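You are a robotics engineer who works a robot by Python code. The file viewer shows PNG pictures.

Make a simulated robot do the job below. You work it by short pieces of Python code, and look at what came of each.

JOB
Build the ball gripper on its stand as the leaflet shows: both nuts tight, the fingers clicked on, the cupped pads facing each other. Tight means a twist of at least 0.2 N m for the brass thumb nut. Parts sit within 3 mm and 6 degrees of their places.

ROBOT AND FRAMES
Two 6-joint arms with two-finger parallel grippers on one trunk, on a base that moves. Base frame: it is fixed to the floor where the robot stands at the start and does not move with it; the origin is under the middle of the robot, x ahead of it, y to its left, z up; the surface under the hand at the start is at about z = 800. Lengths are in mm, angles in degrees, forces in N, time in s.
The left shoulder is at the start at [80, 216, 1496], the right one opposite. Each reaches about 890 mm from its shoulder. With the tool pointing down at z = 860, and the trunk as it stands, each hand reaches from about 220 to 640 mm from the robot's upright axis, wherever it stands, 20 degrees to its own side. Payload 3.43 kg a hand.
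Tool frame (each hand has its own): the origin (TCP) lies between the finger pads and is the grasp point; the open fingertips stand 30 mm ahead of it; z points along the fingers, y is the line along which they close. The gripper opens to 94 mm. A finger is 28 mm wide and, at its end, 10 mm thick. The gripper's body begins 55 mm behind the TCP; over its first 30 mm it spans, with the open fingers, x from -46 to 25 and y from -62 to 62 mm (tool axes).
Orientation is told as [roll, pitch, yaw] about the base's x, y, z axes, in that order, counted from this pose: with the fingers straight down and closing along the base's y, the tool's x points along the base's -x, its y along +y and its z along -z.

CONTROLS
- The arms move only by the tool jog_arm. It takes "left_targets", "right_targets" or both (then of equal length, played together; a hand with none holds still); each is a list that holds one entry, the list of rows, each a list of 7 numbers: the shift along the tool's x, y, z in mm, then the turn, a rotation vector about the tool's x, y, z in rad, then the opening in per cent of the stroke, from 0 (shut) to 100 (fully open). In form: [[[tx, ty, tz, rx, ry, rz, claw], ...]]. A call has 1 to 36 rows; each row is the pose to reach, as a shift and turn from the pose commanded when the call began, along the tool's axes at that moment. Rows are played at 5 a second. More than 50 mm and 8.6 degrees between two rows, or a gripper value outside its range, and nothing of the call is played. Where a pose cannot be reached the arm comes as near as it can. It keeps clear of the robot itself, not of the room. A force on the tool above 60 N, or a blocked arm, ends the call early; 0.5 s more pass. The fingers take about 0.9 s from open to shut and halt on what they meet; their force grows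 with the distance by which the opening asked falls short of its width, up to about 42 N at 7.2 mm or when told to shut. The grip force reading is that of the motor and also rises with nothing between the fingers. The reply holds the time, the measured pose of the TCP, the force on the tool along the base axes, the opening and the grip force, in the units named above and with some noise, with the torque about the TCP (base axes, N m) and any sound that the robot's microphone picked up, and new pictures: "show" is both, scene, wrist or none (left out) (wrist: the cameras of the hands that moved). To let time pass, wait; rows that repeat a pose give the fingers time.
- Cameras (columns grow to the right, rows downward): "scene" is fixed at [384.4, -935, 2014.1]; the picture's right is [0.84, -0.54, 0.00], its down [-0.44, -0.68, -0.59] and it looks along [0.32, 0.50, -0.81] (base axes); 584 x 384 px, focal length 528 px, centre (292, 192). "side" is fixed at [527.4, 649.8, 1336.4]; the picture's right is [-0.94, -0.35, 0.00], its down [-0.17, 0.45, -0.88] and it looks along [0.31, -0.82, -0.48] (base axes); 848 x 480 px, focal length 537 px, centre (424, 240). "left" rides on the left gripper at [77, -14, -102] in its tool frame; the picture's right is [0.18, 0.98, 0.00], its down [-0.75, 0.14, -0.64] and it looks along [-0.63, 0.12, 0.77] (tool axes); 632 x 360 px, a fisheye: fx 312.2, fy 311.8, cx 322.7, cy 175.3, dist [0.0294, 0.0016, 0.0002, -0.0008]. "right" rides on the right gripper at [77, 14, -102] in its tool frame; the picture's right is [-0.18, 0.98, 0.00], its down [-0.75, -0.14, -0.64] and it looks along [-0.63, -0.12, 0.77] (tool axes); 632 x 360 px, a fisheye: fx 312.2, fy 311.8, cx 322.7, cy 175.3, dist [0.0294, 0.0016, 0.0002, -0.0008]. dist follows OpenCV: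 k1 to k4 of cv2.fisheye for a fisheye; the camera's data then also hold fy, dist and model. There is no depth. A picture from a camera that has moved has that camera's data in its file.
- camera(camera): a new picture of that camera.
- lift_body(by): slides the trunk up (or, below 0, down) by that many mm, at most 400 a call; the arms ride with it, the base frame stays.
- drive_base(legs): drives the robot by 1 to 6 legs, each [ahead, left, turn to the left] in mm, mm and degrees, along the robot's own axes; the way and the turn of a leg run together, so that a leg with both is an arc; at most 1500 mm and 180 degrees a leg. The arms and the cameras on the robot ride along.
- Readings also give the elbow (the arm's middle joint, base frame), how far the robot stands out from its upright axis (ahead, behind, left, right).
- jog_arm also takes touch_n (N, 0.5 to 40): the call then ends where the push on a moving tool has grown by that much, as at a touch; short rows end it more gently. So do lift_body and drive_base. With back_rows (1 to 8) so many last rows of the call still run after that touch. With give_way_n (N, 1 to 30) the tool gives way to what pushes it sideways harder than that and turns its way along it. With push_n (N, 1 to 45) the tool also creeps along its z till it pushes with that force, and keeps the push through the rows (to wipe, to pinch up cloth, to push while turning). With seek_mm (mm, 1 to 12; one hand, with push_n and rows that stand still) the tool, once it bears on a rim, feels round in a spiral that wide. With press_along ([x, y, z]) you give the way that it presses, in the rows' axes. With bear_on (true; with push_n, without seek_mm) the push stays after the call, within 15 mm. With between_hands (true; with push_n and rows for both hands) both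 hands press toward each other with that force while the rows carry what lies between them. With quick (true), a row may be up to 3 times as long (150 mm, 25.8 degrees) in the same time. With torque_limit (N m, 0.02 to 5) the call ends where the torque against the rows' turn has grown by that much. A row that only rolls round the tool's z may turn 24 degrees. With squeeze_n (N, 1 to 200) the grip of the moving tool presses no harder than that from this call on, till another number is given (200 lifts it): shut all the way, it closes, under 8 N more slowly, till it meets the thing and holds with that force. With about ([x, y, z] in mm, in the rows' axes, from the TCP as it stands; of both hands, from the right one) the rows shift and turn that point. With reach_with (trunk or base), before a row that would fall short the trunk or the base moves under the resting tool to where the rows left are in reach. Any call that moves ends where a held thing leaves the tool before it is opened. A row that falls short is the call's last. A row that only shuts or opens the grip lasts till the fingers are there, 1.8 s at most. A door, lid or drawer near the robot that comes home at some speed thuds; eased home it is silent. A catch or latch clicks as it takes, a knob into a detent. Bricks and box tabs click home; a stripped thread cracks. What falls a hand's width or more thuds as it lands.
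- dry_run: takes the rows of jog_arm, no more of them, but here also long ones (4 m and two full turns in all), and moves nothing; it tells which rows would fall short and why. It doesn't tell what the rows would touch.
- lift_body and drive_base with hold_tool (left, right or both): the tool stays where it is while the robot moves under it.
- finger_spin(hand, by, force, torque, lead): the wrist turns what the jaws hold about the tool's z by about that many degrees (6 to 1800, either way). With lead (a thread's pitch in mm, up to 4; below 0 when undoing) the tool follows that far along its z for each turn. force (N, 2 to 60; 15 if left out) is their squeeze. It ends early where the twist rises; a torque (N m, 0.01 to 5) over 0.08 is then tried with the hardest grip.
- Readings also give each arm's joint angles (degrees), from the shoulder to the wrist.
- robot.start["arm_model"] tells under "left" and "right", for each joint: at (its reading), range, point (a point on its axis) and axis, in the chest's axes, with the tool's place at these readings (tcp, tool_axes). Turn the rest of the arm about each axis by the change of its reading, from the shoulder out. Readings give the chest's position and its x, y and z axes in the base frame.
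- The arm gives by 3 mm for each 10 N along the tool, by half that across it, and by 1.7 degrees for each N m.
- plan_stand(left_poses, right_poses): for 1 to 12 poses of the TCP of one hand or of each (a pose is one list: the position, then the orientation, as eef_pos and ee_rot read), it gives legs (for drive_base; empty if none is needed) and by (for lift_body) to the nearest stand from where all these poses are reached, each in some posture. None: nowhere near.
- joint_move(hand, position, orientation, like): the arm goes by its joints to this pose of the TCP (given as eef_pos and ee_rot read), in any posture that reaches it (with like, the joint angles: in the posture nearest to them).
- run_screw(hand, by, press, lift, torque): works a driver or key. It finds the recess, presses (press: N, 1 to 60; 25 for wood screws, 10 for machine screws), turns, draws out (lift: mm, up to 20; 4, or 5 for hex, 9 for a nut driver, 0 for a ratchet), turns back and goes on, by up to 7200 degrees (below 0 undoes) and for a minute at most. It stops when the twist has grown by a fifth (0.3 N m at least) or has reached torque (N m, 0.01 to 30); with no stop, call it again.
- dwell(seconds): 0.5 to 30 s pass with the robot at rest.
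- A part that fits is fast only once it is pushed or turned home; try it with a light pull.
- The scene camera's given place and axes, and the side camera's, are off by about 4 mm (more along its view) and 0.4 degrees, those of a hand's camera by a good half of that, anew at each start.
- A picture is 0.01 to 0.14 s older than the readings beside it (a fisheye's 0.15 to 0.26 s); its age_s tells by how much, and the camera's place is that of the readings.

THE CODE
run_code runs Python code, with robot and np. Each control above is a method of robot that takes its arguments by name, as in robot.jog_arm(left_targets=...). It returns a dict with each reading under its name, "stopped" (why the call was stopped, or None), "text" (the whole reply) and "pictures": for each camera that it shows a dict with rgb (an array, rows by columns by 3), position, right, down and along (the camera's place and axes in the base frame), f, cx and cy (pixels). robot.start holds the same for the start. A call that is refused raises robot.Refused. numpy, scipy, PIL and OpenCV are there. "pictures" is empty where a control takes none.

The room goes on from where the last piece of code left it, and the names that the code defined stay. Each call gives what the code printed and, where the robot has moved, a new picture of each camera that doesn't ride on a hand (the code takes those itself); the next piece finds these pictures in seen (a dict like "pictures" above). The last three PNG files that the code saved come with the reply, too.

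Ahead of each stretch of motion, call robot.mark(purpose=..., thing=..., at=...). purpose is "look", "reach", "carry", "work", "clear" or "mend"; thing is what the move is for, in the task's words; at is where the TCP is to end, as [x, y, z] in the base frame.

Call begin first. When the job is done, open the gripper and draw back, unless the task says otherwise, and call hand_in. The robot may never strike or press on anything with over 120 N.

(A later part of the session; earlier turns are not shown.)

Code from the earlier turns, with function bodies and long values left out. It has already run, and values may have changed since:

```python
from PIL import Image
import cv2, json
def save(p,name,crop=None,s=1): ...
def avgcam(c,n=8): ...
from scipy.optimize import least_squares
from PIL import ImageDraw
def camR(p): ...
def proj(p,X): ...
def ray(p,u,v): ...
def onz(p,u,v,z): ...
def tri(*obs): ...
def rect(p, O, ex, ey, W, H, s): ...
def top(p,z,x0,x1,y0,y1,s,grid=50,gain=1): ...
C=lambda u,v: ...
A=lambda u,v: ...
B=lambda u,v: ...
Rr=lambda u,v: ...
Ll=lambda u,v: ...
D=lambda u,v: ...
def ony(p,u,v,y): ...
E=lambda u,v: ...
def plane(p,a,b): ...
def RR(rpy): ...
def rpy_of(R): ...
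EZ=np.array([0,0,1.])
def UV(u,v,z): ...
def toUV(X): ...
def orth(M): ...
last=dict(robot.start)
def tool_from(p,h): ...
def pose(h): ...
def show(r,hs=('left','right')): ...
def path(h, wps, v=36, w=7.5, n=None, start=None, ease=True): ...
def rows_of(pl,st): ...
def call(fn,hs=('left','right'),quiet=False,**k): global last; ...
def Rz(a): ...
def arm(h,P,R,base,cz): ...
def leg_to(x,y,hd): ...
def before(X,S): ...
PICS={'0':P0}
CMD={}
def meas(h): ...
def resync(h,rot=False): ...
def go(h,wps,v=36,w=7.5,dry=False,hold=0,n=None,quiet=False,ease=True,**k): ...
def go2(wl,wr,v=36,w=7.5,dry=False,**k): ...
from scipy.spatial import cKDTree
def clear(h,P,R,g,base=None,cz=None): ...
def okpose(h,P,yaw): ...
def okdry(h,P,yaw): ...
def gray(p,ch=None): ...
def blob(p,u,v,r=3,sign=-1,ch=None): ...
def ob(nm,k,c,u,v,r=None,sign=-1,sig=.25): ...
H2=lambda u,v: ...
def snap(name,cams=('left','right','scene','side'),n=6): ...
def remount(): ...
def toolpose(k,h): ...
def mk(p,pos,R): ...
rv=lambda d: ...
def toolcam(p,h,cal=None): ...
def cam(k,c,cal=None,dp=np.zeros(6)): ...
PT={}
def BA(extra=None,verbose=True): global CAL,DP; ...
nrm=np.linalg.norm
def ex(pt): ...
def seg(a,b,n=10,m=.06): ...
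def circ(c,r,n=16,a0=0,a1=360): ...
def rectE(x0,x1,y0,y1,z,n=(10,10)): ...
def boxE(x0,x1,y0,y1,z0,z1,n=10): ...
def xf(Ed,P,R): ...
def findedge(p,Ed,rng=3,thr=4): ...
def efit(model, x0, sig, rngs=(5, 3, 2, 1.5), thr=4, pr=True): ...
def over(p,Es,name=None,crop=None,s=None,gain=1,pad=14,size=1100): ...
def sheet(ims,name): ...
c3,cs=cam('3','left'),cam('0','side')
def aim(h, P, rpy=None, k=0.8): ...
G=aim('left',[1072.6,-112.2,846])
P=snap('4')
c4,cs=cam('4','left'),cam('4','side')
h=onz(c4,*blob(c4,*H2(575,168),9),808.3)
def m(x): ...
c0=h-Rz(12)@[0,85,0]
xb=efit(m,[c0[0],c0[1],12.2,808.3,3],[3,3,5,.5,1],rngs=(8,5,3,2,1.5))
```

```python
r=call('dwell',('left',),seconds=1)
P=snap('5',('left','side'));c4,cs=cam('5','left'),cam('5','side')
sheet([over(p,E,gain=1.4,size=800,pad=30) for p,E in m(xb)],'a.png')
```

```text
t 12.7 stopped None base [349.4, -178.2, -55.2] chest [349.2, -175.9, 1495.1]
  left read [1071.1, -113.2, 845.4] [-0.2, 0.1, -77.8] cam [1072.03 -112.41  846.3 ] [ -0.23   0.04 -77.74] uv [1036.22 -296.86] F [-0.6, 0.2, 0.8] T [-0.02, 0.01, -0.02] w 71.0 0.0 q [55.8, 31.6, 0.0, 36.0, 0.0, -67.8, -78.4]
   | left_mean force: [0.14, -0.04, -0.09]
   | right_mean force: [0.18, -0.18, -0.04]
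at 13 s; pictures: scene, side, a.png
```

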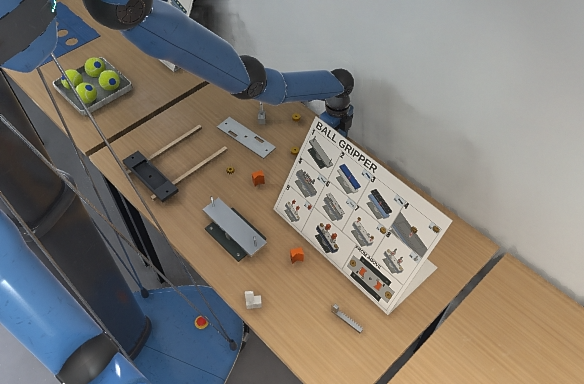

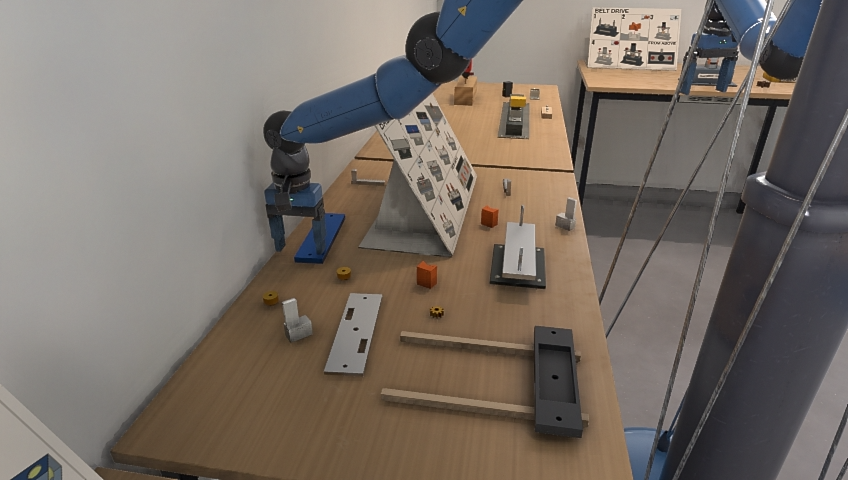

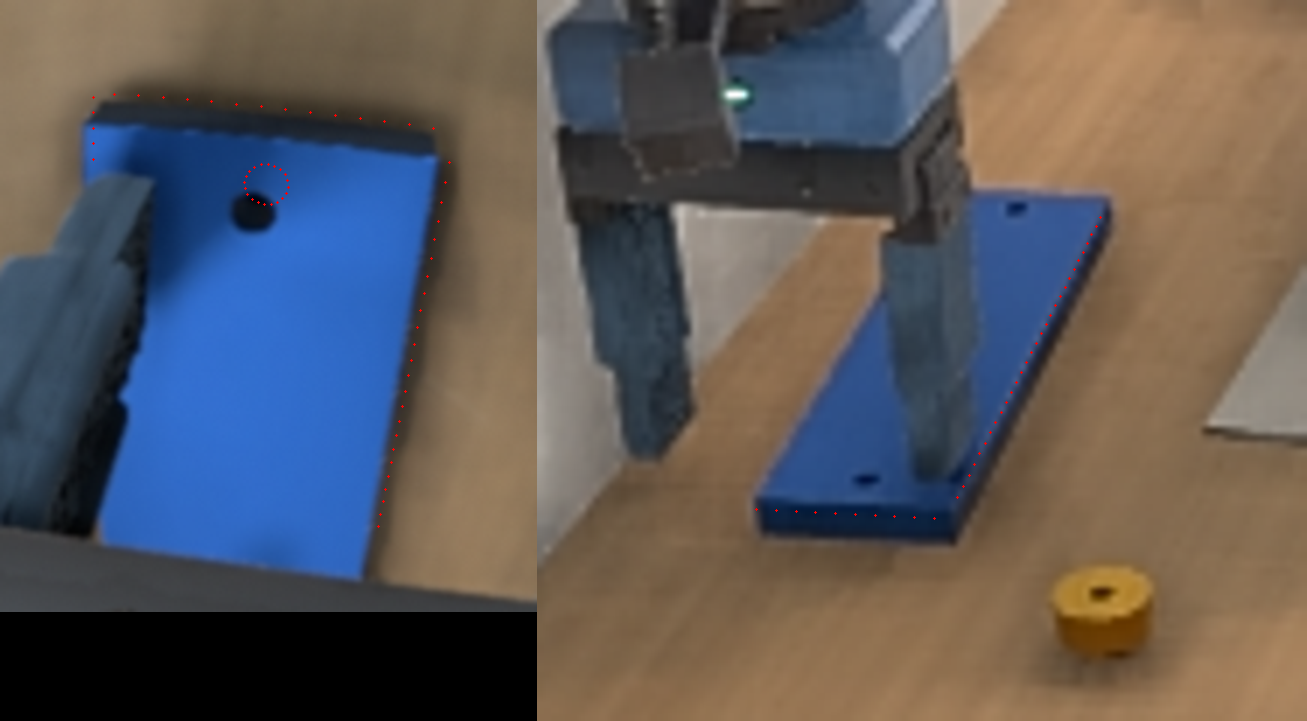

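```python
xb=efit(m,[xb[0],xb[1]-5,15,808.3,3.4],[3,3,5,.5,1],rngs=(8,5,3,2,1.5));print(toUV(np.r_[xb[:2],0]))
a=arm('left',*meas('left'),[*last['chest position'][:2],-55.2],last['chest position'][2]);print(a,last['left_elbow'])
up=np.cross(a['fa'],a['W']-120*a['fa']-cs['position']);up/=nrm(up);up*=np.sign(up[2])
im=Image.fromarray(rect(cs,a['W']+60*a['fa']+80*up,-a['fa'],-up,420,170,3));d=ImageDraw.Draw(im)
for t in range(0,350,50):
    for k in(-50,-40,0,40,50): u,v=(60+t)*3,(80-k)*3;d.line([u-5,v,u+5,v],fill=(255,255,0))
im.save('a.png')
Rb=Rz(xb[2])@rv([-12,0,0])@RR([0,0,-90]);print('tool z',toUV(Rb[:,2]))
tip=np.r_[xb[:2],802.6]+Rz(xb[2])@[0,15,0];Gb=tip-30*Rb[:,2]
for dz in(0,15,40,80): print(toUV(Gb),clear('left',Gb+dz*EZ,Rb,70),clear('left',Gb+dz*EZ,Rb,70,cz=1460))
go('left',[(Gb+16*EZ,Rb,None),(Gb,None,None)],v=15,w=4,dry=True);
```

```text
fit [1072.04 -192.32   15.22  808.22    3.55] +- [0.1  0.08 0.07 0.19 0.04] med res px 0.14 n [63, 39]
[1022.35 -375.56    0.  ]
{'Sh': array([ 571.75, -118.16, 1495.1 ]), 'W': array([1072.37, -112.89, 1050.85]), 'El': array([ 792.46, -115.84, 1205.28]), 'fa': array([ 0.93,  0.01, -0.38]), 'r': np.float64(669.3327390732109), 'd': np.float64(500.64780306147685), 'az': np.float64(55.80283097129035), 'j6': np.float64(68.04138271736981), 'slope': np.float64(22.183697948957825)} [793.8, -114.2, 1206.7]
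tool z [ 0.02 -0.21 -0.98]
[1020.42 -354.41  831.94] {'fore': 17, 'elbow': 151, 'hand': 131, 'cam': 171, 'r': 669, 'j6': 63, 'az': 54} {'fore': 15, 'elbow': 145, 'hand': 131, 'cam': 171, 'r': 645, 'j6': 73, 'az': 54}
[1020.42 -354.41  831.94] {'fore': 18, 'elbow': 156, 'hand': 124, 'cam': 164, 'r': 659, 'j6': 68, 'az': 54} {'fore': 15, 'elbow': 149, 'hand': 124, 'cam': 164, 'r': 636, 'j6': 76, 'az': 54}
[1020.42 -354.41  831.94] {'fore': 22, 'elbow': 163, 'hand': 111, 'cam': 154, 'r': 642, 'j6': 74, 'az': 54} {'fore': 17, 'elbow': 153, 'hand': 111, 'cam': 154, 'r': 620, 'j6': 82, 'az': 54}
[1020.42 -354.41  831.94] {'fore': 35, 'elbow': 170, 'hand': 91, 'cam': 137, 'r': 617, 'j6': 83, 'az': 54} {'fore': 27, 'elbow': 157, 'hand': 91, 'cam': 137, 'r': 595, 'j6': 89, 'az': 54}
7 every row is in reach
at 13 s; pictures: scene, side, a.png
```

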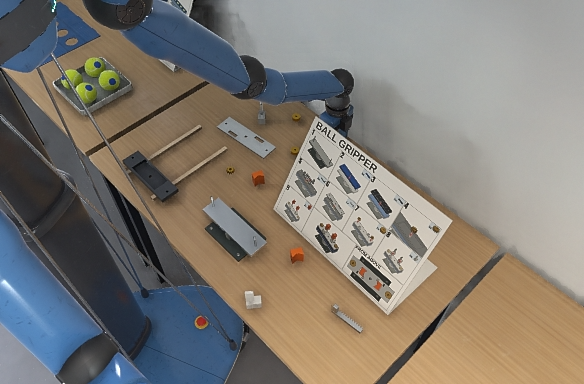

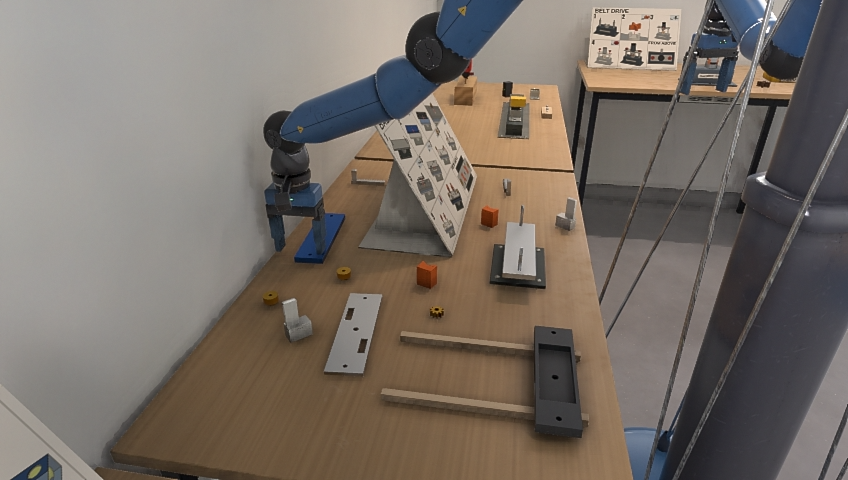

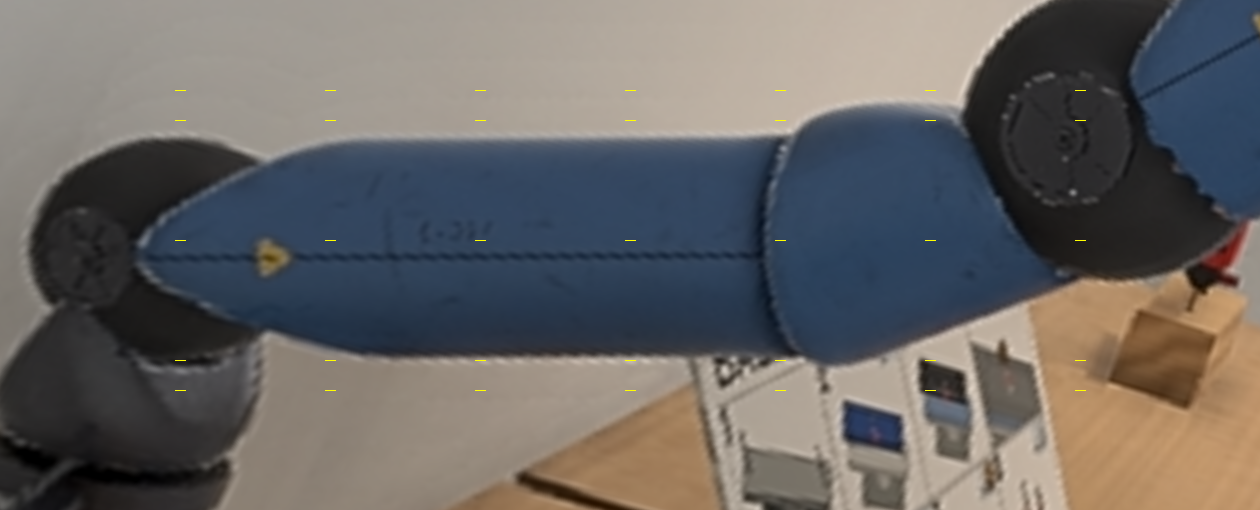

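```python
TL,TR,BL,BR=[PT[k].copy() for k in('TL','TR','BL','BR')]
LEAF=np.array([(TL*(1-a)+TR*a)*(1-b)+(BL*(1-a)+BR*a)*b for a in np.linspace(0,1,85) for b in np.linspace(0,1,60)]);KD=cKDTree(LEAF)
Rb=RR([0,0,xb[2]-90]);Gb=np.r_[xb[:2],830]+Rz(xb[2])@[0,38,0]
cl=[clear('left',Gb+dz*EZ,Rb,70) for dz in(0,15,40,80)];print(toUV(Gb),*cl,sep='\n')
if min(c['fore'] for c in cl)>=7:
    robot.mark(purpose='reach',thing='blue base plate',at=Gb.round().tolist())
    G=aim('left',Gb)
    r=go('left',[(G+15*EZ,Rb,None)],v=18,hold=1)
    P=snap('6',('left','side'));c4,cs=cam('6','left'),cam('6','side')
    over(c4,xf(rectE(-28,28,-98,98,808.3,(10,40)),np.r_[xb[:2],0],Rz(xb[2])),'a.png',crop=(0,0,632,360),s=2)
```

```text
[1018.9  -337.72  830.  ]
{'fore': 6, 'elbow': 152, 'hand': 128, 'cam': 157, 'r': 673, 'j6': 64, 'az': 51}
{'fore': 7, 'elbow': 156, 'hand': 120, 'cam': 150, 'r': 663, 'j6': 70, 'az': 51}
{'fore': 14, 'elbow': 162, 'hand': 108, 'cam': 140, 'r': 646, 'j6': 77, 'az': 51}
{'fore': 31, 'elbow': 170, 'hand': 88, 'cam': 126, 'r': 621, 'j6': 85, 'az': 51}
at 13 s; pictures: none, as the robot has not moved
```

```python
Gb=np.r_[xb[:2],830]+Rz(xb[2])@[0,42,0]
robot.mark(purpose='reach',thing='blue base plate',at=Gb.round().tolist())
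G=aim('left',Gb)
r=go('left',[(G+15*EZ,Rb,None)],v=18,hold=1)
P=snap('6',('left','side'));c4,cs=cam('6','left'),cam('6','side')
over(c4,xf(rectE(-28,28,-98,98,808.3,(10,40)),np.r_[xb[:2],0],Rz(xb[2])),'a.png',crop=(0,0,632,360),s=2)
```

```text
t 14.0 stopped None base [349.4, -178.2, -55.2] chest [349.3, -175.7, 1495.1]
  left read [1061.9, -151.4, 845.1] [-0.2, 0.2, -74.6] cam [1062.8  -152.    845.44] [ -0.12   0.11 -74.63] uv [1020.26 -334.25] F [-0.4, -0.3, -0.4] T [0.02, -0.02, -0.02] w 71.0 0.1 q [51.2, 28.9, 0.0, 40.5, -0.2, -69.6, -70.7]
   | left joints allow a turn about the tool's z of: [100.0, -240.0]
  cmd [1061.8  -152.54  844.28] [  0.     0.   -74.78]
a.png crop (0, 0, 632, 360) s 2
at 14 s; pictures: scene, side, a.png
```

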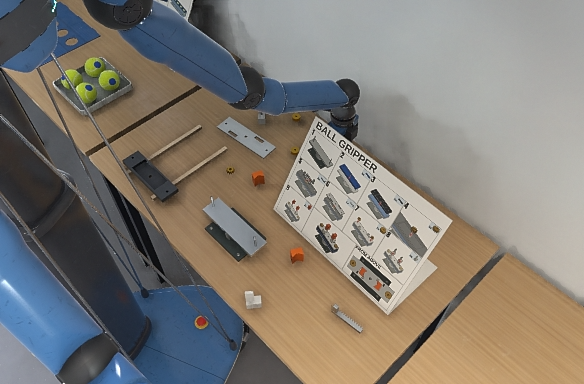

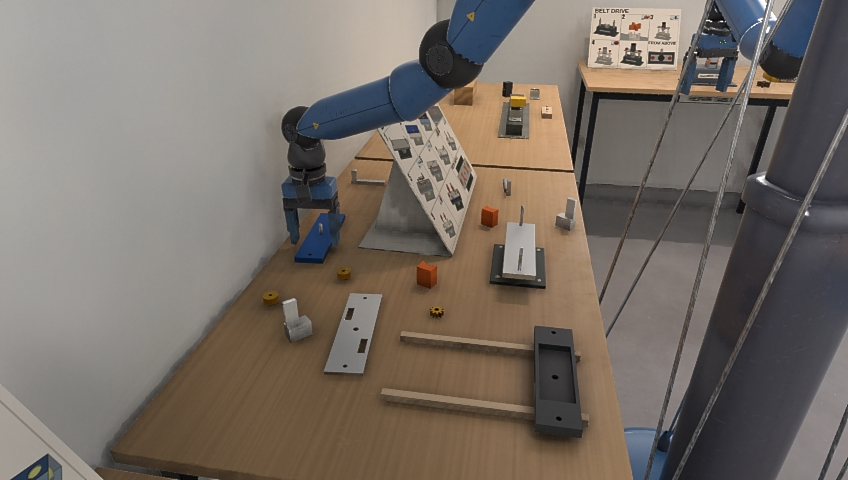

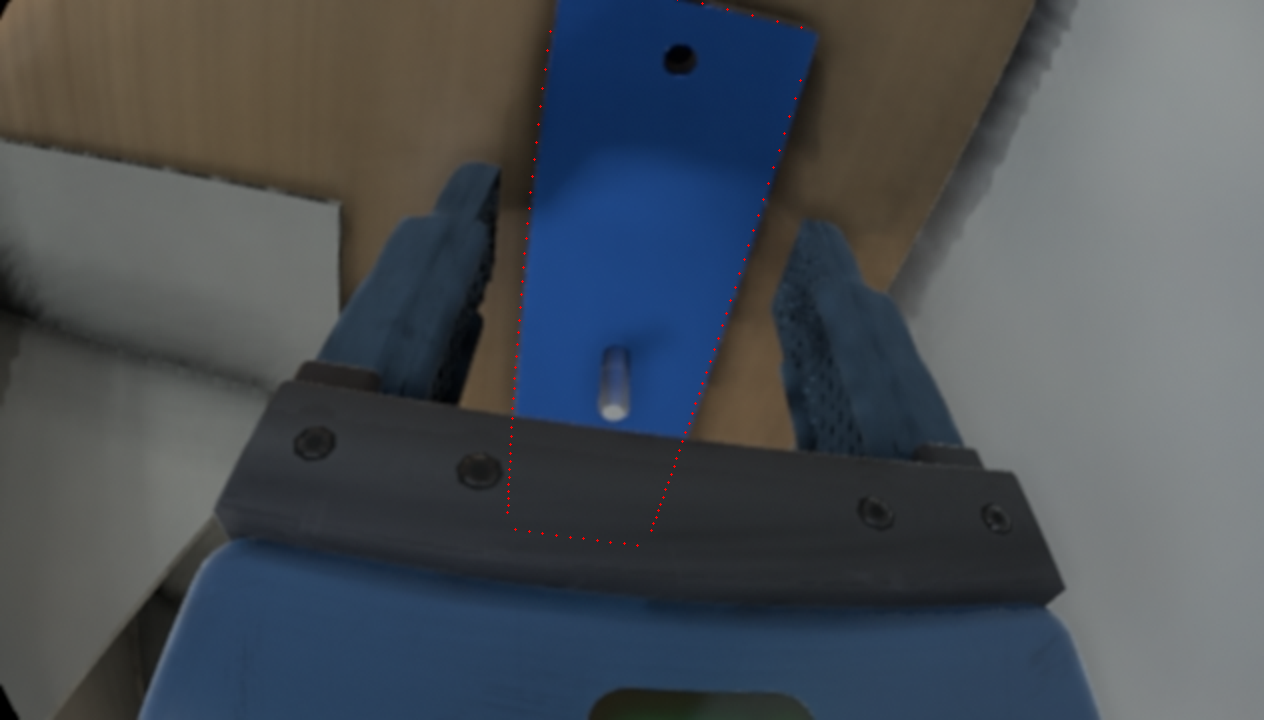

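```python
def rel(h,d,dyaw=0,g=None,**k): return go(h,[(CMD[h][0]+np.array(d,float),Rz(dyaw)@CMD[h][1],g)],**k)
def grip(h,g,**k): return go(h,[(None,None,g)],n=1,**k)
r=rel('left',UV(-.8,0,-15.5),v=5,touch_n=5)
if not r['stopped']: r=grip('left',0)
P=snap('7',('left','side'));save(P['left'],'l.png',s=2)
```

```text
t 15.4 stopped None base [349.4, -178.2, -55.2] chest [347.8, -175.4, 1495.2]
  left read [1059.6, -152.0, 830.2] [0.0, 0.2, -74.7] cam [1062.9  -151.34  830.87] [ -0.03   0.18 -74.81] uv [1020.47 -333.62] F [-0.7, 0.9, 2.4] T [0.0, -0.07, 0.02] w 71.0 0.0 q [51.2, 31.5, 0.0, 32.8, -0.1, -64.4, -70.7]
   | left joints allow a turn about the tool's z of: [100.0, -240.0]
  cmd [1061.01 -152.68  828.78] [  0.     0.   -74.78]
t 16.6 stopped None base [349.4, -178.2, -55.2] chest [349.1, -175.3, 1495.6]
  left read [1059.4, -151.6, 830.2] [0.0, 0.2, -74.7] cam [1062.61 -150.95  830.94] [  0.03   0.21 -74.79] uv [1020.25 -333.17] F [-0.2, 0.5, 1.9] T [-0.47, 0.01, -0.05] w 55.2 42.0 q [51.2, 31.0, 0.0, 33.7, -0.2, -64.8, -70.7]
   | left_mean force: [0.38, -0.4, 1.07]
   | right_mean force: [0.14, -0.15, -0.29]
   | left joints allow a turn about the tool's z of: [100.0, -240.0]
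  cmd [1061.01 -152.68  828.78] [  0.     0.   -74.78]
at 17 s; pictures: scene, side, l.png
```

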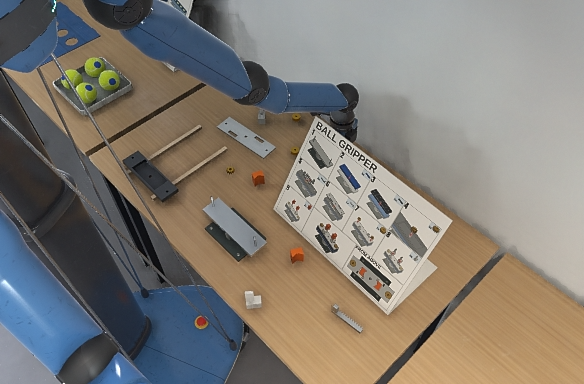

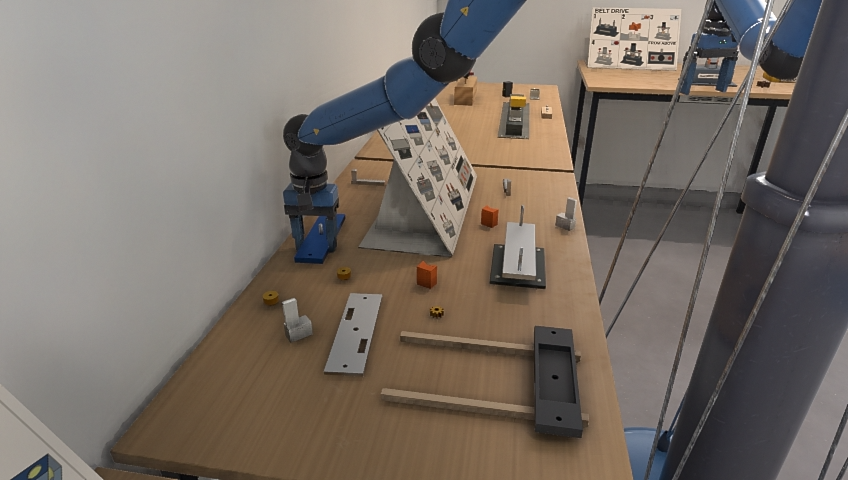

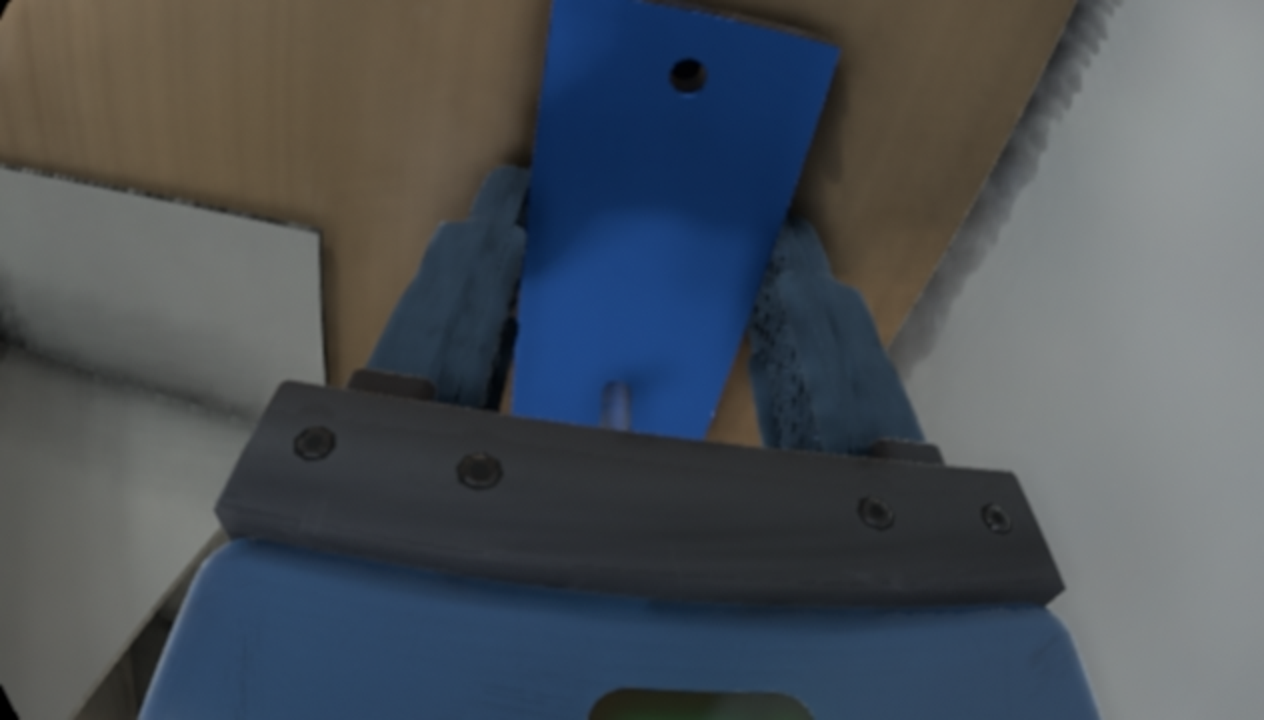

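```python
robot.mark(purpose='carry',thing='blue base plate',at=[659,-184,875])
wp=[(UV(1019,-330,865),None,None),(UV(1012,-260,915),None,None),(UV(975,-175,940),[0,0,-77],None),(UV(840,-165,950),[0,0,-79.4],None)]
pl=go('left',wp,v=28,dry=True)
for x in pl: print(toUV(x[0]),clear('left',*x),KD.query(x[0]+np.array([[-140,y,30] for y in(-28,0,28)])@x[1].T)[0].min().round())
r=go('left',wp,v=28,hold=1)
P=snap('8',('left','side'));save(P['left'],'l.png',s=2)
```

```text
14 every row is in reach
[1018.59 -333.04  841.05] {'fore': 9, 'elbow': 156, 'hand': 122, 'cam': 154, 'r': 665, 'j6': 69, 'az': 52} 221.0
[1018.2  -323.6   864.71] {'fore': 19, 'elbow': 165, 'hand': 110, 'cam': 151, 'r': 647, 'j6': 76, 'az': 53} 208.0
[1016.5  -305.    882.86] {'fore': 35, 'elbow': 174, 'hand': 100, 'cam': 156, 'r': 631, 'j6': 81, 'az': 55} 197.0
[1014.27 -282.71  898.78] {'fore': 54, 'elbow': 183, 'hand': 97, 'cam': 167, 'r': 617, 'j6': 85, 'az': 57} 187.0
[1010.06 -259.93  912.63] {'fore': 72, 'elbow': 192, 'hand': 99, 'cam': 181, 'r': 603, 'j6': 88, 'az': 60} 176.0
[1001.6  -236.12  922.02] {'fore': 90, 'elbow': 202, 'hand': 108, 'cam': 198, 'r': 589, 'j6': 91, 'az': 63} 163.0
[ 991.01 -211.79  929.18] {'fore': 108, 'elbow': 212, 'hand': 122, 'cam': 216, 'r': 576, 'j6': 93, 'az': 66} 149.0
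[ 979.4  -188.8   936.03] {'fore': 127, 'elbow': 222, 'hand': 132, 'cam': 235, 'r': 564, 'j6': 95, 'az': 69} 135.0
[ 960.56 -175.47  940.65] {'fore': 138, 'elbow': 235, 'hand': 136, 'cam': 244, 'r': 547, 'j6': 97, 'az': 71} 118.0
[ 934.31 -171.99  943.01] {'fore': 144, 'elbow': 251, 'hand': 133, 'cam': 244, 'r': 526, 'j6': 98, 'az': 72} 96.0
[ 906.98 -169.96  945.04] {'fore': 151, 'elbow': 268, 'hand': 133, 'cam': 245, 'r': 505, 'j6': 99, 'az': 73} 74.0
[ 879.64 -167.94  947.06] {'fore': 158, 'elbow': 287, 'hand': 135, 'cam': 248, 'r': 484, 'j6': 100, 'az': 74} 55.0
[ 852.3  -165.91  949.09] {'fore': 166, 'elbow': 306, 'hand': 139, 'cam': 254, 'r': 464, 'j6': 101, 'az': 75} 44.0
[ 840. -165.  950.] {'fore': 170, 'elbow': 315, 'hand': 139, 'cam': 257, 'r': 455, 'j6': 101, 'az': 75} 44.0
t 20.1 stopped None base [349.4, -178.2, -55.2] chest [350.5, -175.0, 1495.4]
  left read [855.3, -14.2, 951.3] [0.0, 0.1, -79.3] cam [855.62 -13.97 951.63] [ -0.11   0.05 -79.33] uv [ 840.19 -162.33] F [0.0, -0.7, -3.4] T [0.14, 0.03, -0.02] w 55.2 41.7 q [75.2, -8.6, 0.0, 109.8, 0.0, -101.1, -99.2]
   | left joints allow a turn about the tool's z of: [70.0, -270.0]
  cmd [855.89 -16.63 950.  ] [  0.    0.  -79.4]
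at 20 s; pictures: scene, side, l.png
```

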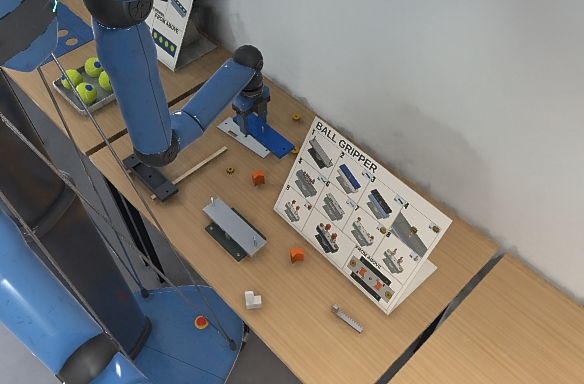

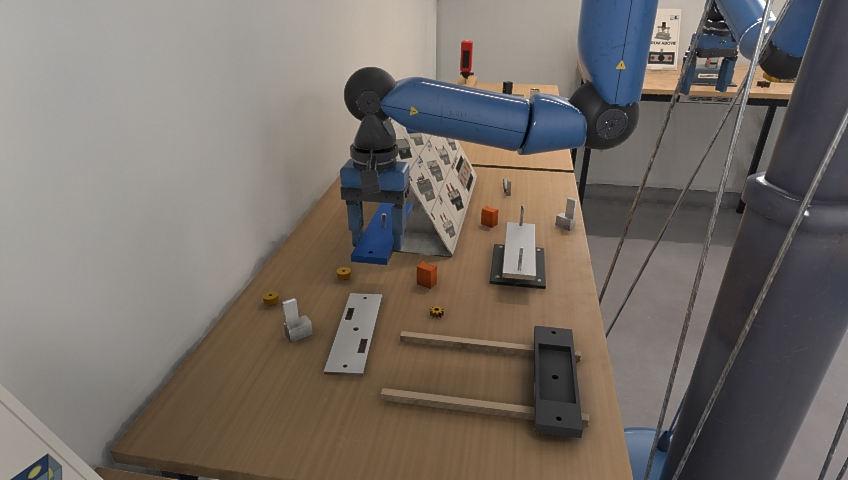

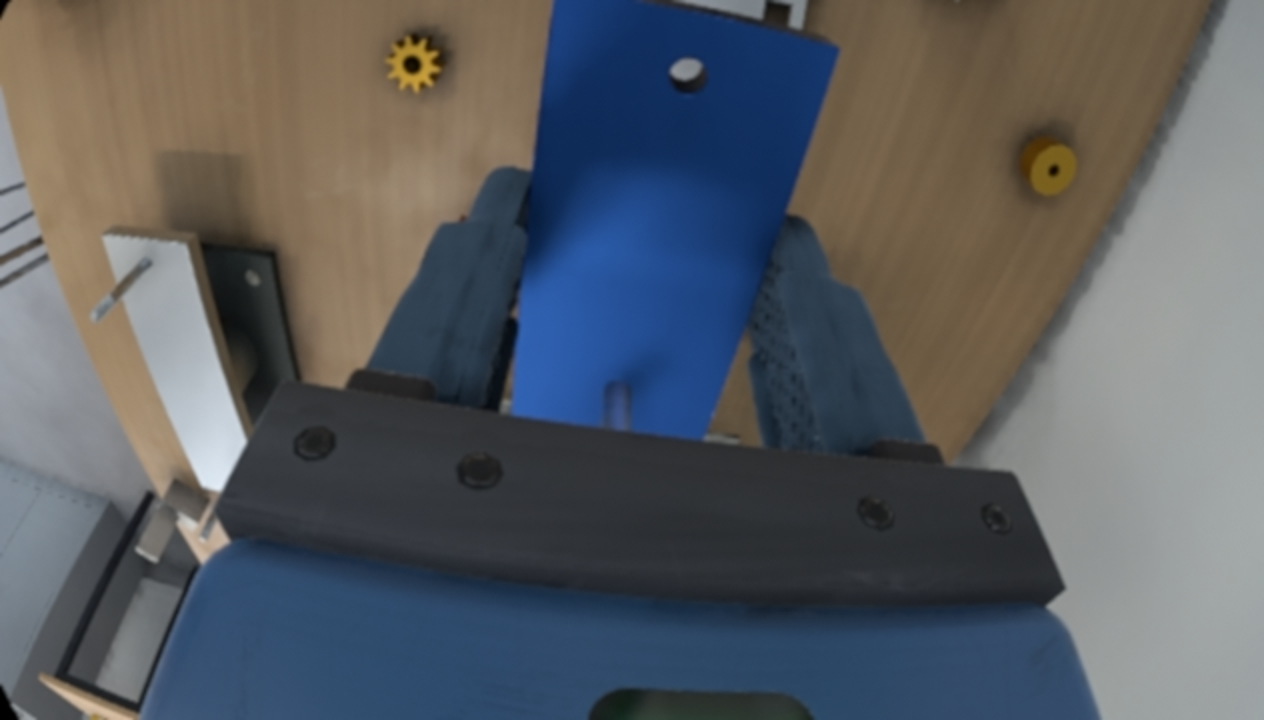

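```python
B_=UV(172,-318,0)
r=call('drive_base',legs=[leg_to(B_[0],B_[1],-2)],hold_tool='left')
for h in('left','right'): resync(h,True)
P=snap('9');save(P['left'],'l.png',s=2);save(P['right'],'r.png',s=2)
```

```text
t 28.5 stopped None base [225.0, -279.8, -1.2] chest [227.1, -280.4, 1495.5]
  left read [851.7, -5.3, 950.9] [-0.1, 0.1, -78.5] cam [853.7   -5.75 951.17] [ -0.02   0.04 -78.52] uv [ 839.73 -153.91] F [-0.2, -0.3, -3.5] T [0.15, 0.0, 0.0] w 55.2 41.4 q [7.6, 33.6, 0.0, 52.6, 0.0, -86.3, -84.9]
  right read [748.0, -647.7, 1055.1] [0.0, 0.1, -1.3] cam [ 748.54 -646.6  1054.69] [-0.07  0.11 -1.1 ] uv [ 624.88 -766.76] F [0.5, 0.9, -0.3] T [0.01, 0.0, 0.05] w 94.0 0.0 q [17.4, 20.9, 0.0, 92.0, 0.0, -112.9, -17.4]
at 29 s; pictures: scene, side, l.png, r.png
```

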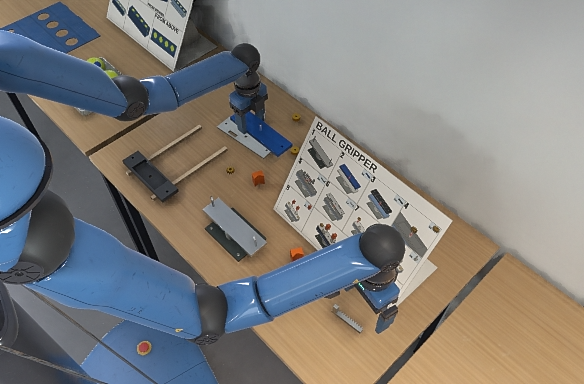

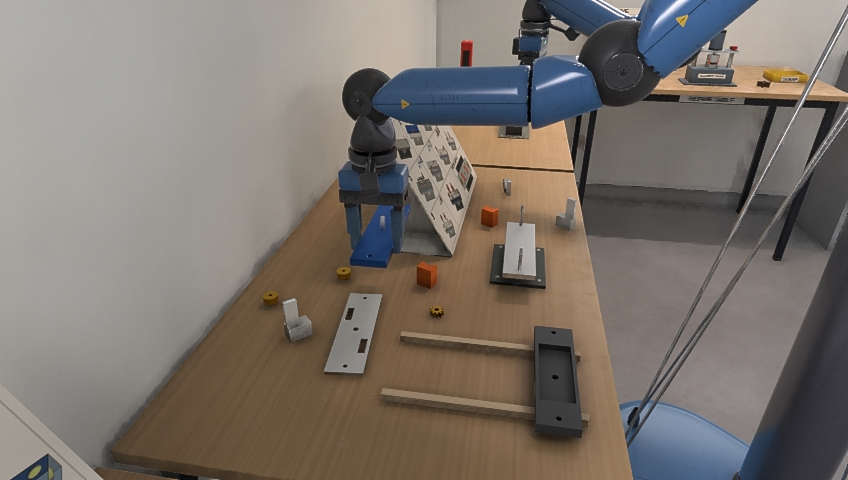

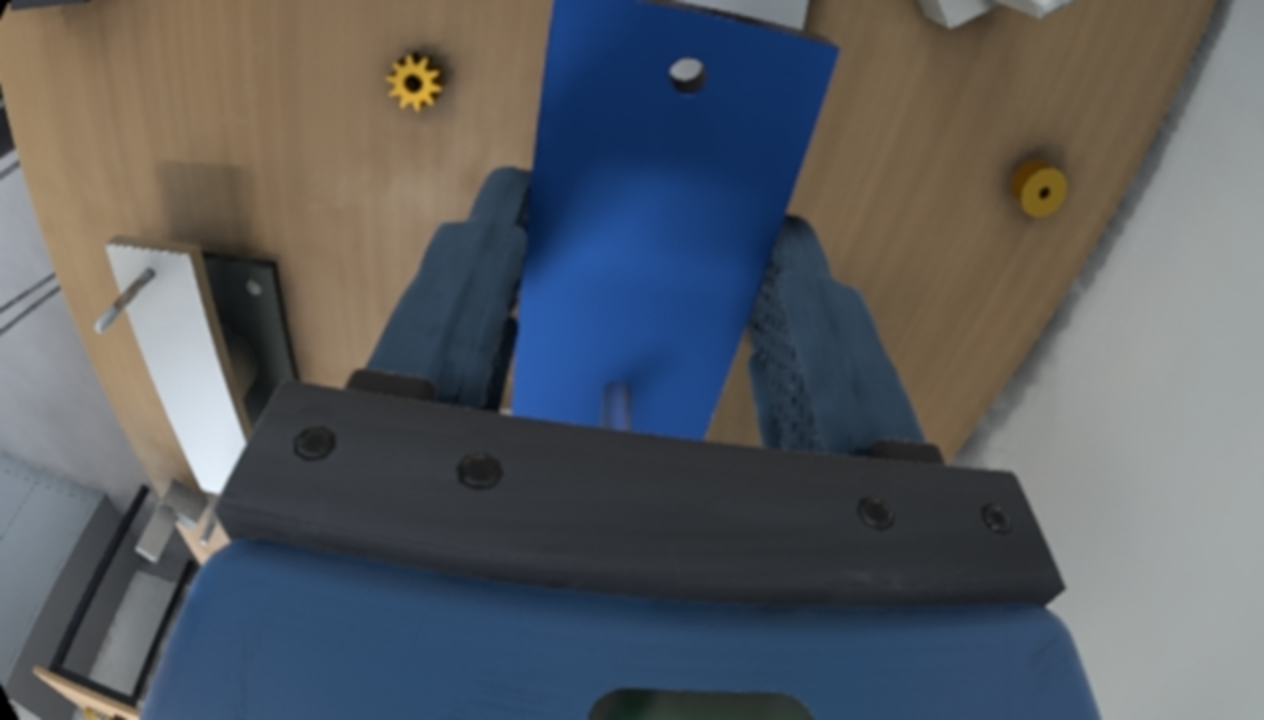

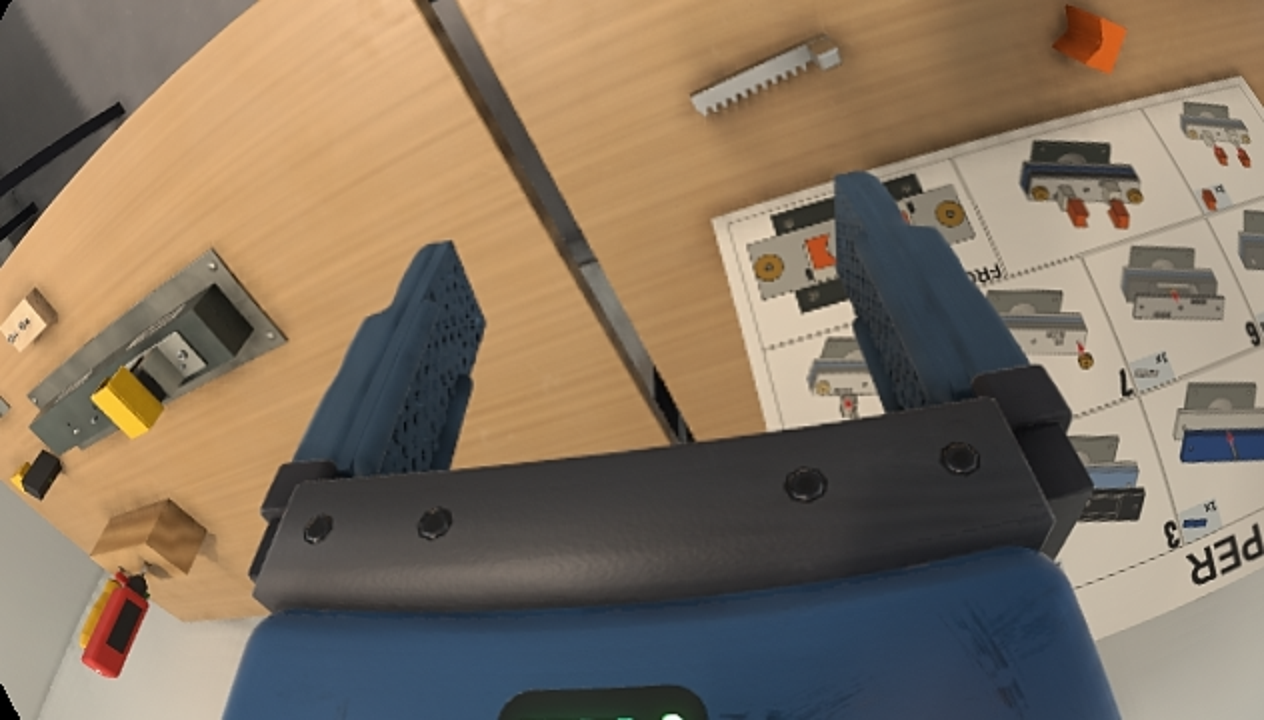

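```python
# part frame -> tool frame when the hand's yaw is the part's minus 90
RPT=RR([0,0,-90]).T
def inhand(x): return np.array(x[:3]),rv(x[3:6])@RPT
tc=toolcam(PICS['9']['left'],'left')
def m(x):
    w=28.1;l=98
    E=np.vstack([seg([0,l,0],[w,l,0],8),seg([w,l,0],[w,-10,0],30),seg([-w,l-3,0],[-w,-10,0],30),circ([0,85,0],x[6],20)])
    return [(tc,xf(E,*inhand(x)))]
xh=efit(m,[-42,0,21.5,0,0,0,3.5],[3,2,2,.5,.5,1,1]);over(tc,m(xh)[0][1],'a.png',gain=1.4)
SC=(PT['stL']+PT['stR'])/2;SY=np.degrees(np.arctan2(*(PT['stR']-PT['stL'])[[0,1]]*[1,-1]));print(SC,SY)
def ST(a,b,z): return np.r_[SC[:2],0]+Rz(SY)@np.array([a,b,z],float)
wp=[(UV(745,-185,940),None,None),(ST(52,43,926),[0,0,SY-90],None)]
pl=go('left',wp,v=28,dry=True)
print([KD.query(x[0]+np.array([[-140,y,30] for y in(-28,0,28)])@x[1].T)[0].min().round() for x in pl])
r=go('left',wp,v=28,hold=2)
P=snap('10');save(P['left'],'l.png',s=2)
```

```text
fit [-40.63  -0.31  22.84  -3.31  -0.36   0.27   2.48] +- [0.06 0.1  0.24 0.79 0.2  0.05 0.06] med res px 0.22 n [88]
a.png crop (242, 0, 430, 218) s 5
[ 667.23 -225.18  884.67] 10.575616858562928
10 every row is in reach
[np.float64(52.0), np.float64(44.0), np.float64(36.0), np.float64(32.0), np.float64(36.0), np.float64(46.0), np.float64(58.0), np.float64(69.0), np.float64(81.0), np.float64(86.0)]
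t 31.3 stopped None base [225.1, -279.8, -1.2] chest [226.7, -280.3, 1495.1]
  left read [709.9, -174.4, 924.8] [-0.1, 0.1, -79.4] cam [ 710.81 -173.54  926.35] [ -0.1    0.03 -79.42] uv [ 669.88 -294.33] F [0.2, 0.4, -3.5] T [0.15, 0.03, -0.03] w 55.2 41.8 q [-13.9, 9.3, 0.0, 85.1, 0.0, -94.6, -64.3]
   | left_mean force: [0.11, -0.31, -3.58]
   | right_mean force: [0.13, 0.22, -0.16]
   | left joints allow a turn about the tool's z of: [100.0, -230.0]
  cmd [ 710.45 -173.37  926.  ] [  0.     0.   -79.42]
at 31 s; pictures: scene, side, a.png, l.png
```

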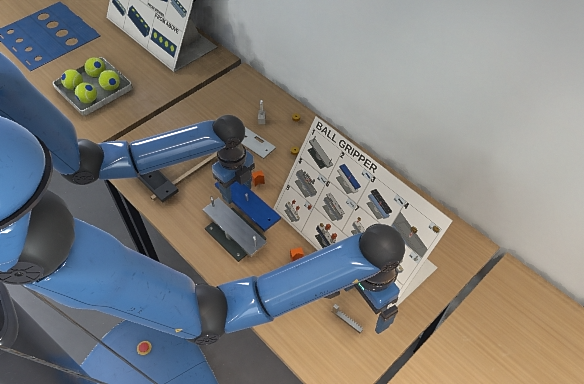

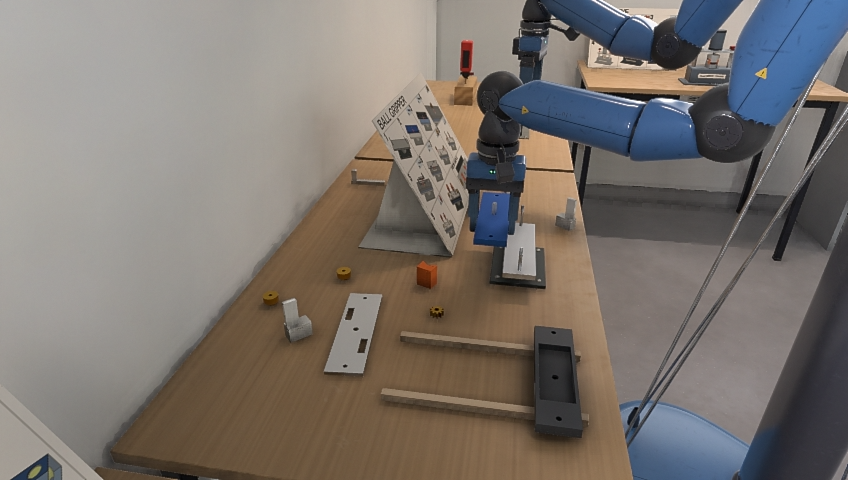

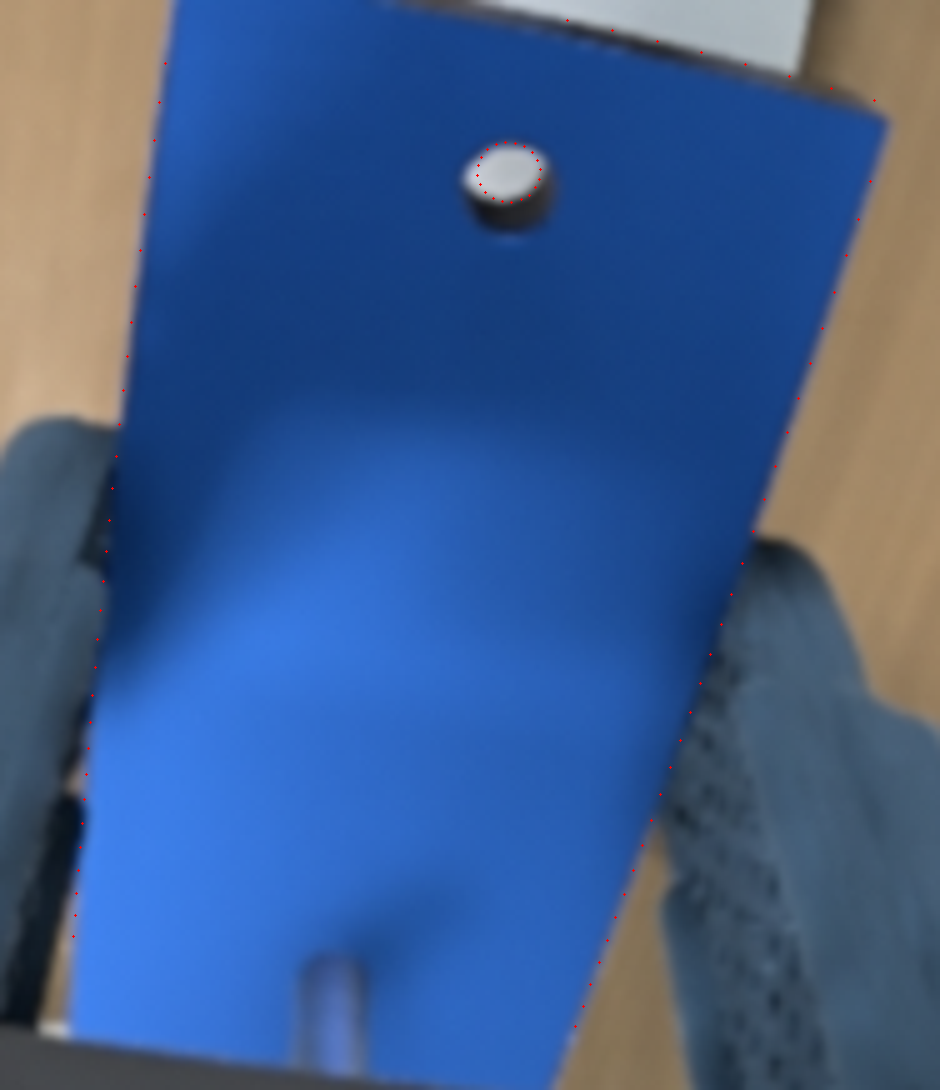

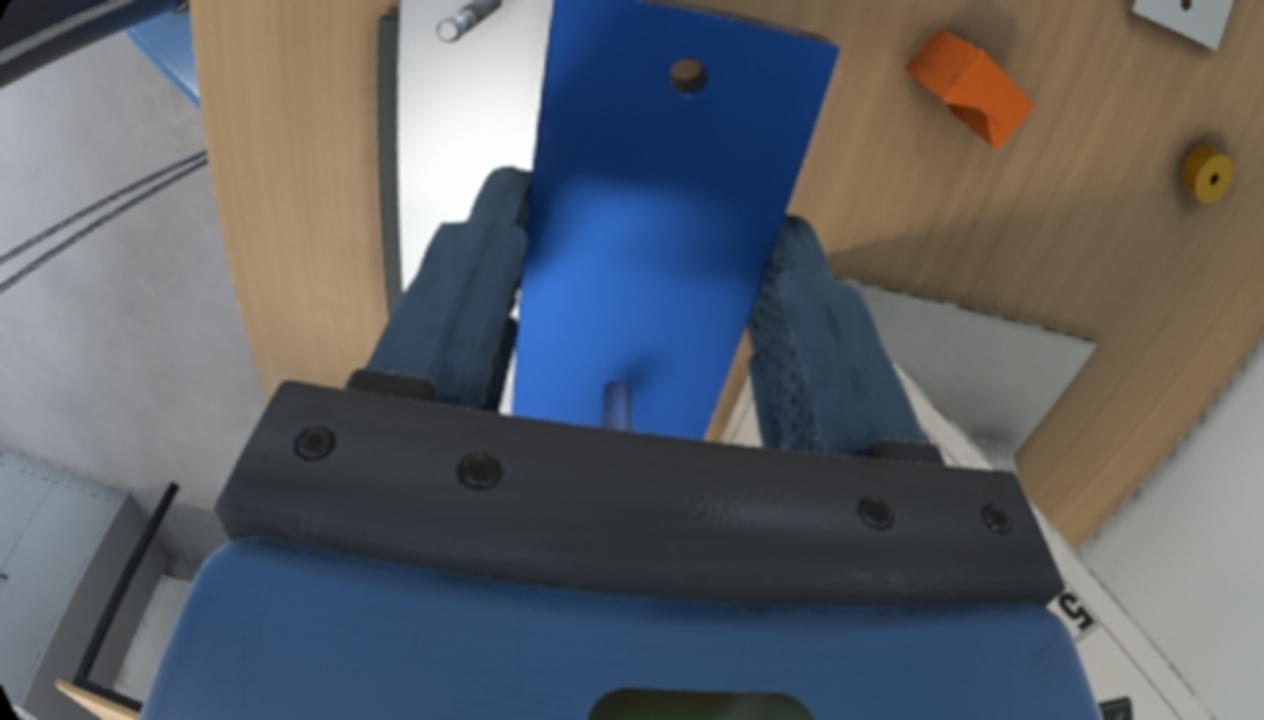

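```python
for k,L in {'8':[('pi',(412,65),5.5,-1),('n1',(1054,170),4.5,-1),('stL',(95,317),0,0),('s3',(252,277),0,0)],'9':[('pi',(413,84),5.5,-1),('n1',(1044,192),4.5,-1),('stL',(100,329),0,0),('s3',(254,287),0,0)],'10':[('n2',(1215,179),4,-1),('stL',(448,30),0,0)]}.items():
    for nm,q,r,sg in L: ob(nm,k,'left',*H2(*q),r,sg)
for nm,q,r in [('fl',(951,213),3.5),('fr',(768,267),3.5),('BR',(711,220),0),('BL',(1239,76),0)]: ob(nm,'9','right',*H2(*q),r)
ob('BL','10','left',*H2(792,260)) if 0 else None
BA(ex)
def chroma(p,f):
    q=dict(p);a=np.asarray(p['rgb'],float);g=f(a[...,0],a[...,1],a[...,2]);q['rgb']=np.repeat(g[...,None],3,2);return q
tc=chroma(toolcam(PICS['10']['left'],'left'),lambda r,g,b:b-.8*r+50)
xh=efit(m,[-42,0,21.8,0,0,0,3.5],[3,2,1,.2,.3,1,1]);i1=over(toolcam(PICS['10']['left'],'left'),m(xh)[0][1],gain=1.4,size=900)
i2=over(cam('10','left'),circ(PT['stL'],3),pad=30,size=700)
sheet([i1,i2],'a.png')
```

```text
scene [ 2.53  3.6  -7.72 -0.03  0.02 -0.26] [2.88 2.62 3.09 0.13 0.12 0.07]
side [ 1.08  1.17 -0.83  0.15  0.16 -0.  ] [1.7  1.37 1.88 0.11 0.13 0.08]
left [-4.16  0.73  0.77 -0.03  0.04 -0.07] [0.35 0.21 0.4  0.06 0.09 0.06]
right [ 0.56 -0.27 -1.05 -0.12 -0.05  0.09] [0.37 0.22 0.41 0.07 0.1  0.07]
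g [ 13.65  38.37  21.06 -62.89  24.57] cost 29.769185576463116 131
{('0', 'left'): array([-0.21, -0.3 ,  0.1 , -0.06,  0.  ,  0.01]), ('0', 'right'): array([-0.11, -0.02,  0.1 ,  0.  ,  0.03,  0.01]), ('1', 'left'): array([-0.03, -0.22,  0.08, -0.  , -0.  , -0.02]), ('1', 'right'): array([ 0.36, -0.54,  0.15, -0.02, -0.05, -0.19]), ('10', 'left'): array([-0.2 ,  0.4 , -0.12,  0.01,  0.02,  0.03]), ('2', 'left'): array([-0.07,  0.25, -0.03,  0.01,  0.  ,  0.02]), ('3', 'left'): array([-0.15, -0.08,  0.08, -0.01,  0.  , -0.02]), ('8', 'left'): array([ 0.28, -0.16, -0.3 ,  0.01, -0.03,  0.02]), ('9', 'left'): array([ 0.46,  0.28,  0.05,  0.01, -0.05, -0.02]), ('9', 'right'): array([-0.29,  0.28, -0.06,  0.03,  0.03,  0.02])}
BL [ 794.23 -213.7   801.47] [ 745.05 -348.37]
BR [ 860.41 -628.29  803.57] [ 738.23 -768.16]
TL [ 942.02 -189.07 1062.17] [ 894.88 -349.78]
TR [1010.93 -602.66 1059.77] [ 890.92 -769.05]
br [1090.72 -196.41  807.38] [1040.05 -382.83]
cc [865.26  59.58 803.72] [862.46 -91.58]
cl [841.22 140.77 803.75] [852.89  -7.45]
cr [889.28 -22.01 803.73] [ 871.95 -176.09]
fc [ 867.77 -542.3   844.9 ] [ 760.42 -684.74]
fl [ 858.52 -485.55  845.32] [ 761.16 -627.25]
fr [ 877.5  -599.27  844.2 ] [ 760.11 -742.55]
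hc [554.9   68.45 814.14] [558.35 -28.95]
hl [538.98 151.64 824.65] [557.13  55.74]
hr [570.87 -15.07 824.6 ] [ 559.58 -113.97]
n1 [1036.19   39.22  813.3 ] [1027.25 -141.31]
n2 [957.38 -73.87 813.34] [ 930.   -238.99]
pi [761.59 -29.1  808.09] [ 744.97 -160.91]
s1 [ 619.41 -178.62  807.06] [ 578.98 -283.46]
s2 [ 640.   -288.32  806.78] [ 580.22 -395.07]
s3 [ 692.58 -161.73  807.94] [ 653.97 -279.53]
stL [ 650.76 -142.21  885.92] [ 616.18 -253.06]
stR [ 682.12 -309.    885.83] [ 618.1  -422.75]
fit [-41.92   0.23  22.94  -0.25  -0.41   0.31   3.65] +- [0.05 0.06 0.22 0.32 0.21 0.05 0.04] med res px 0.17 n [88]
at 31 s; pictures: a.png
```

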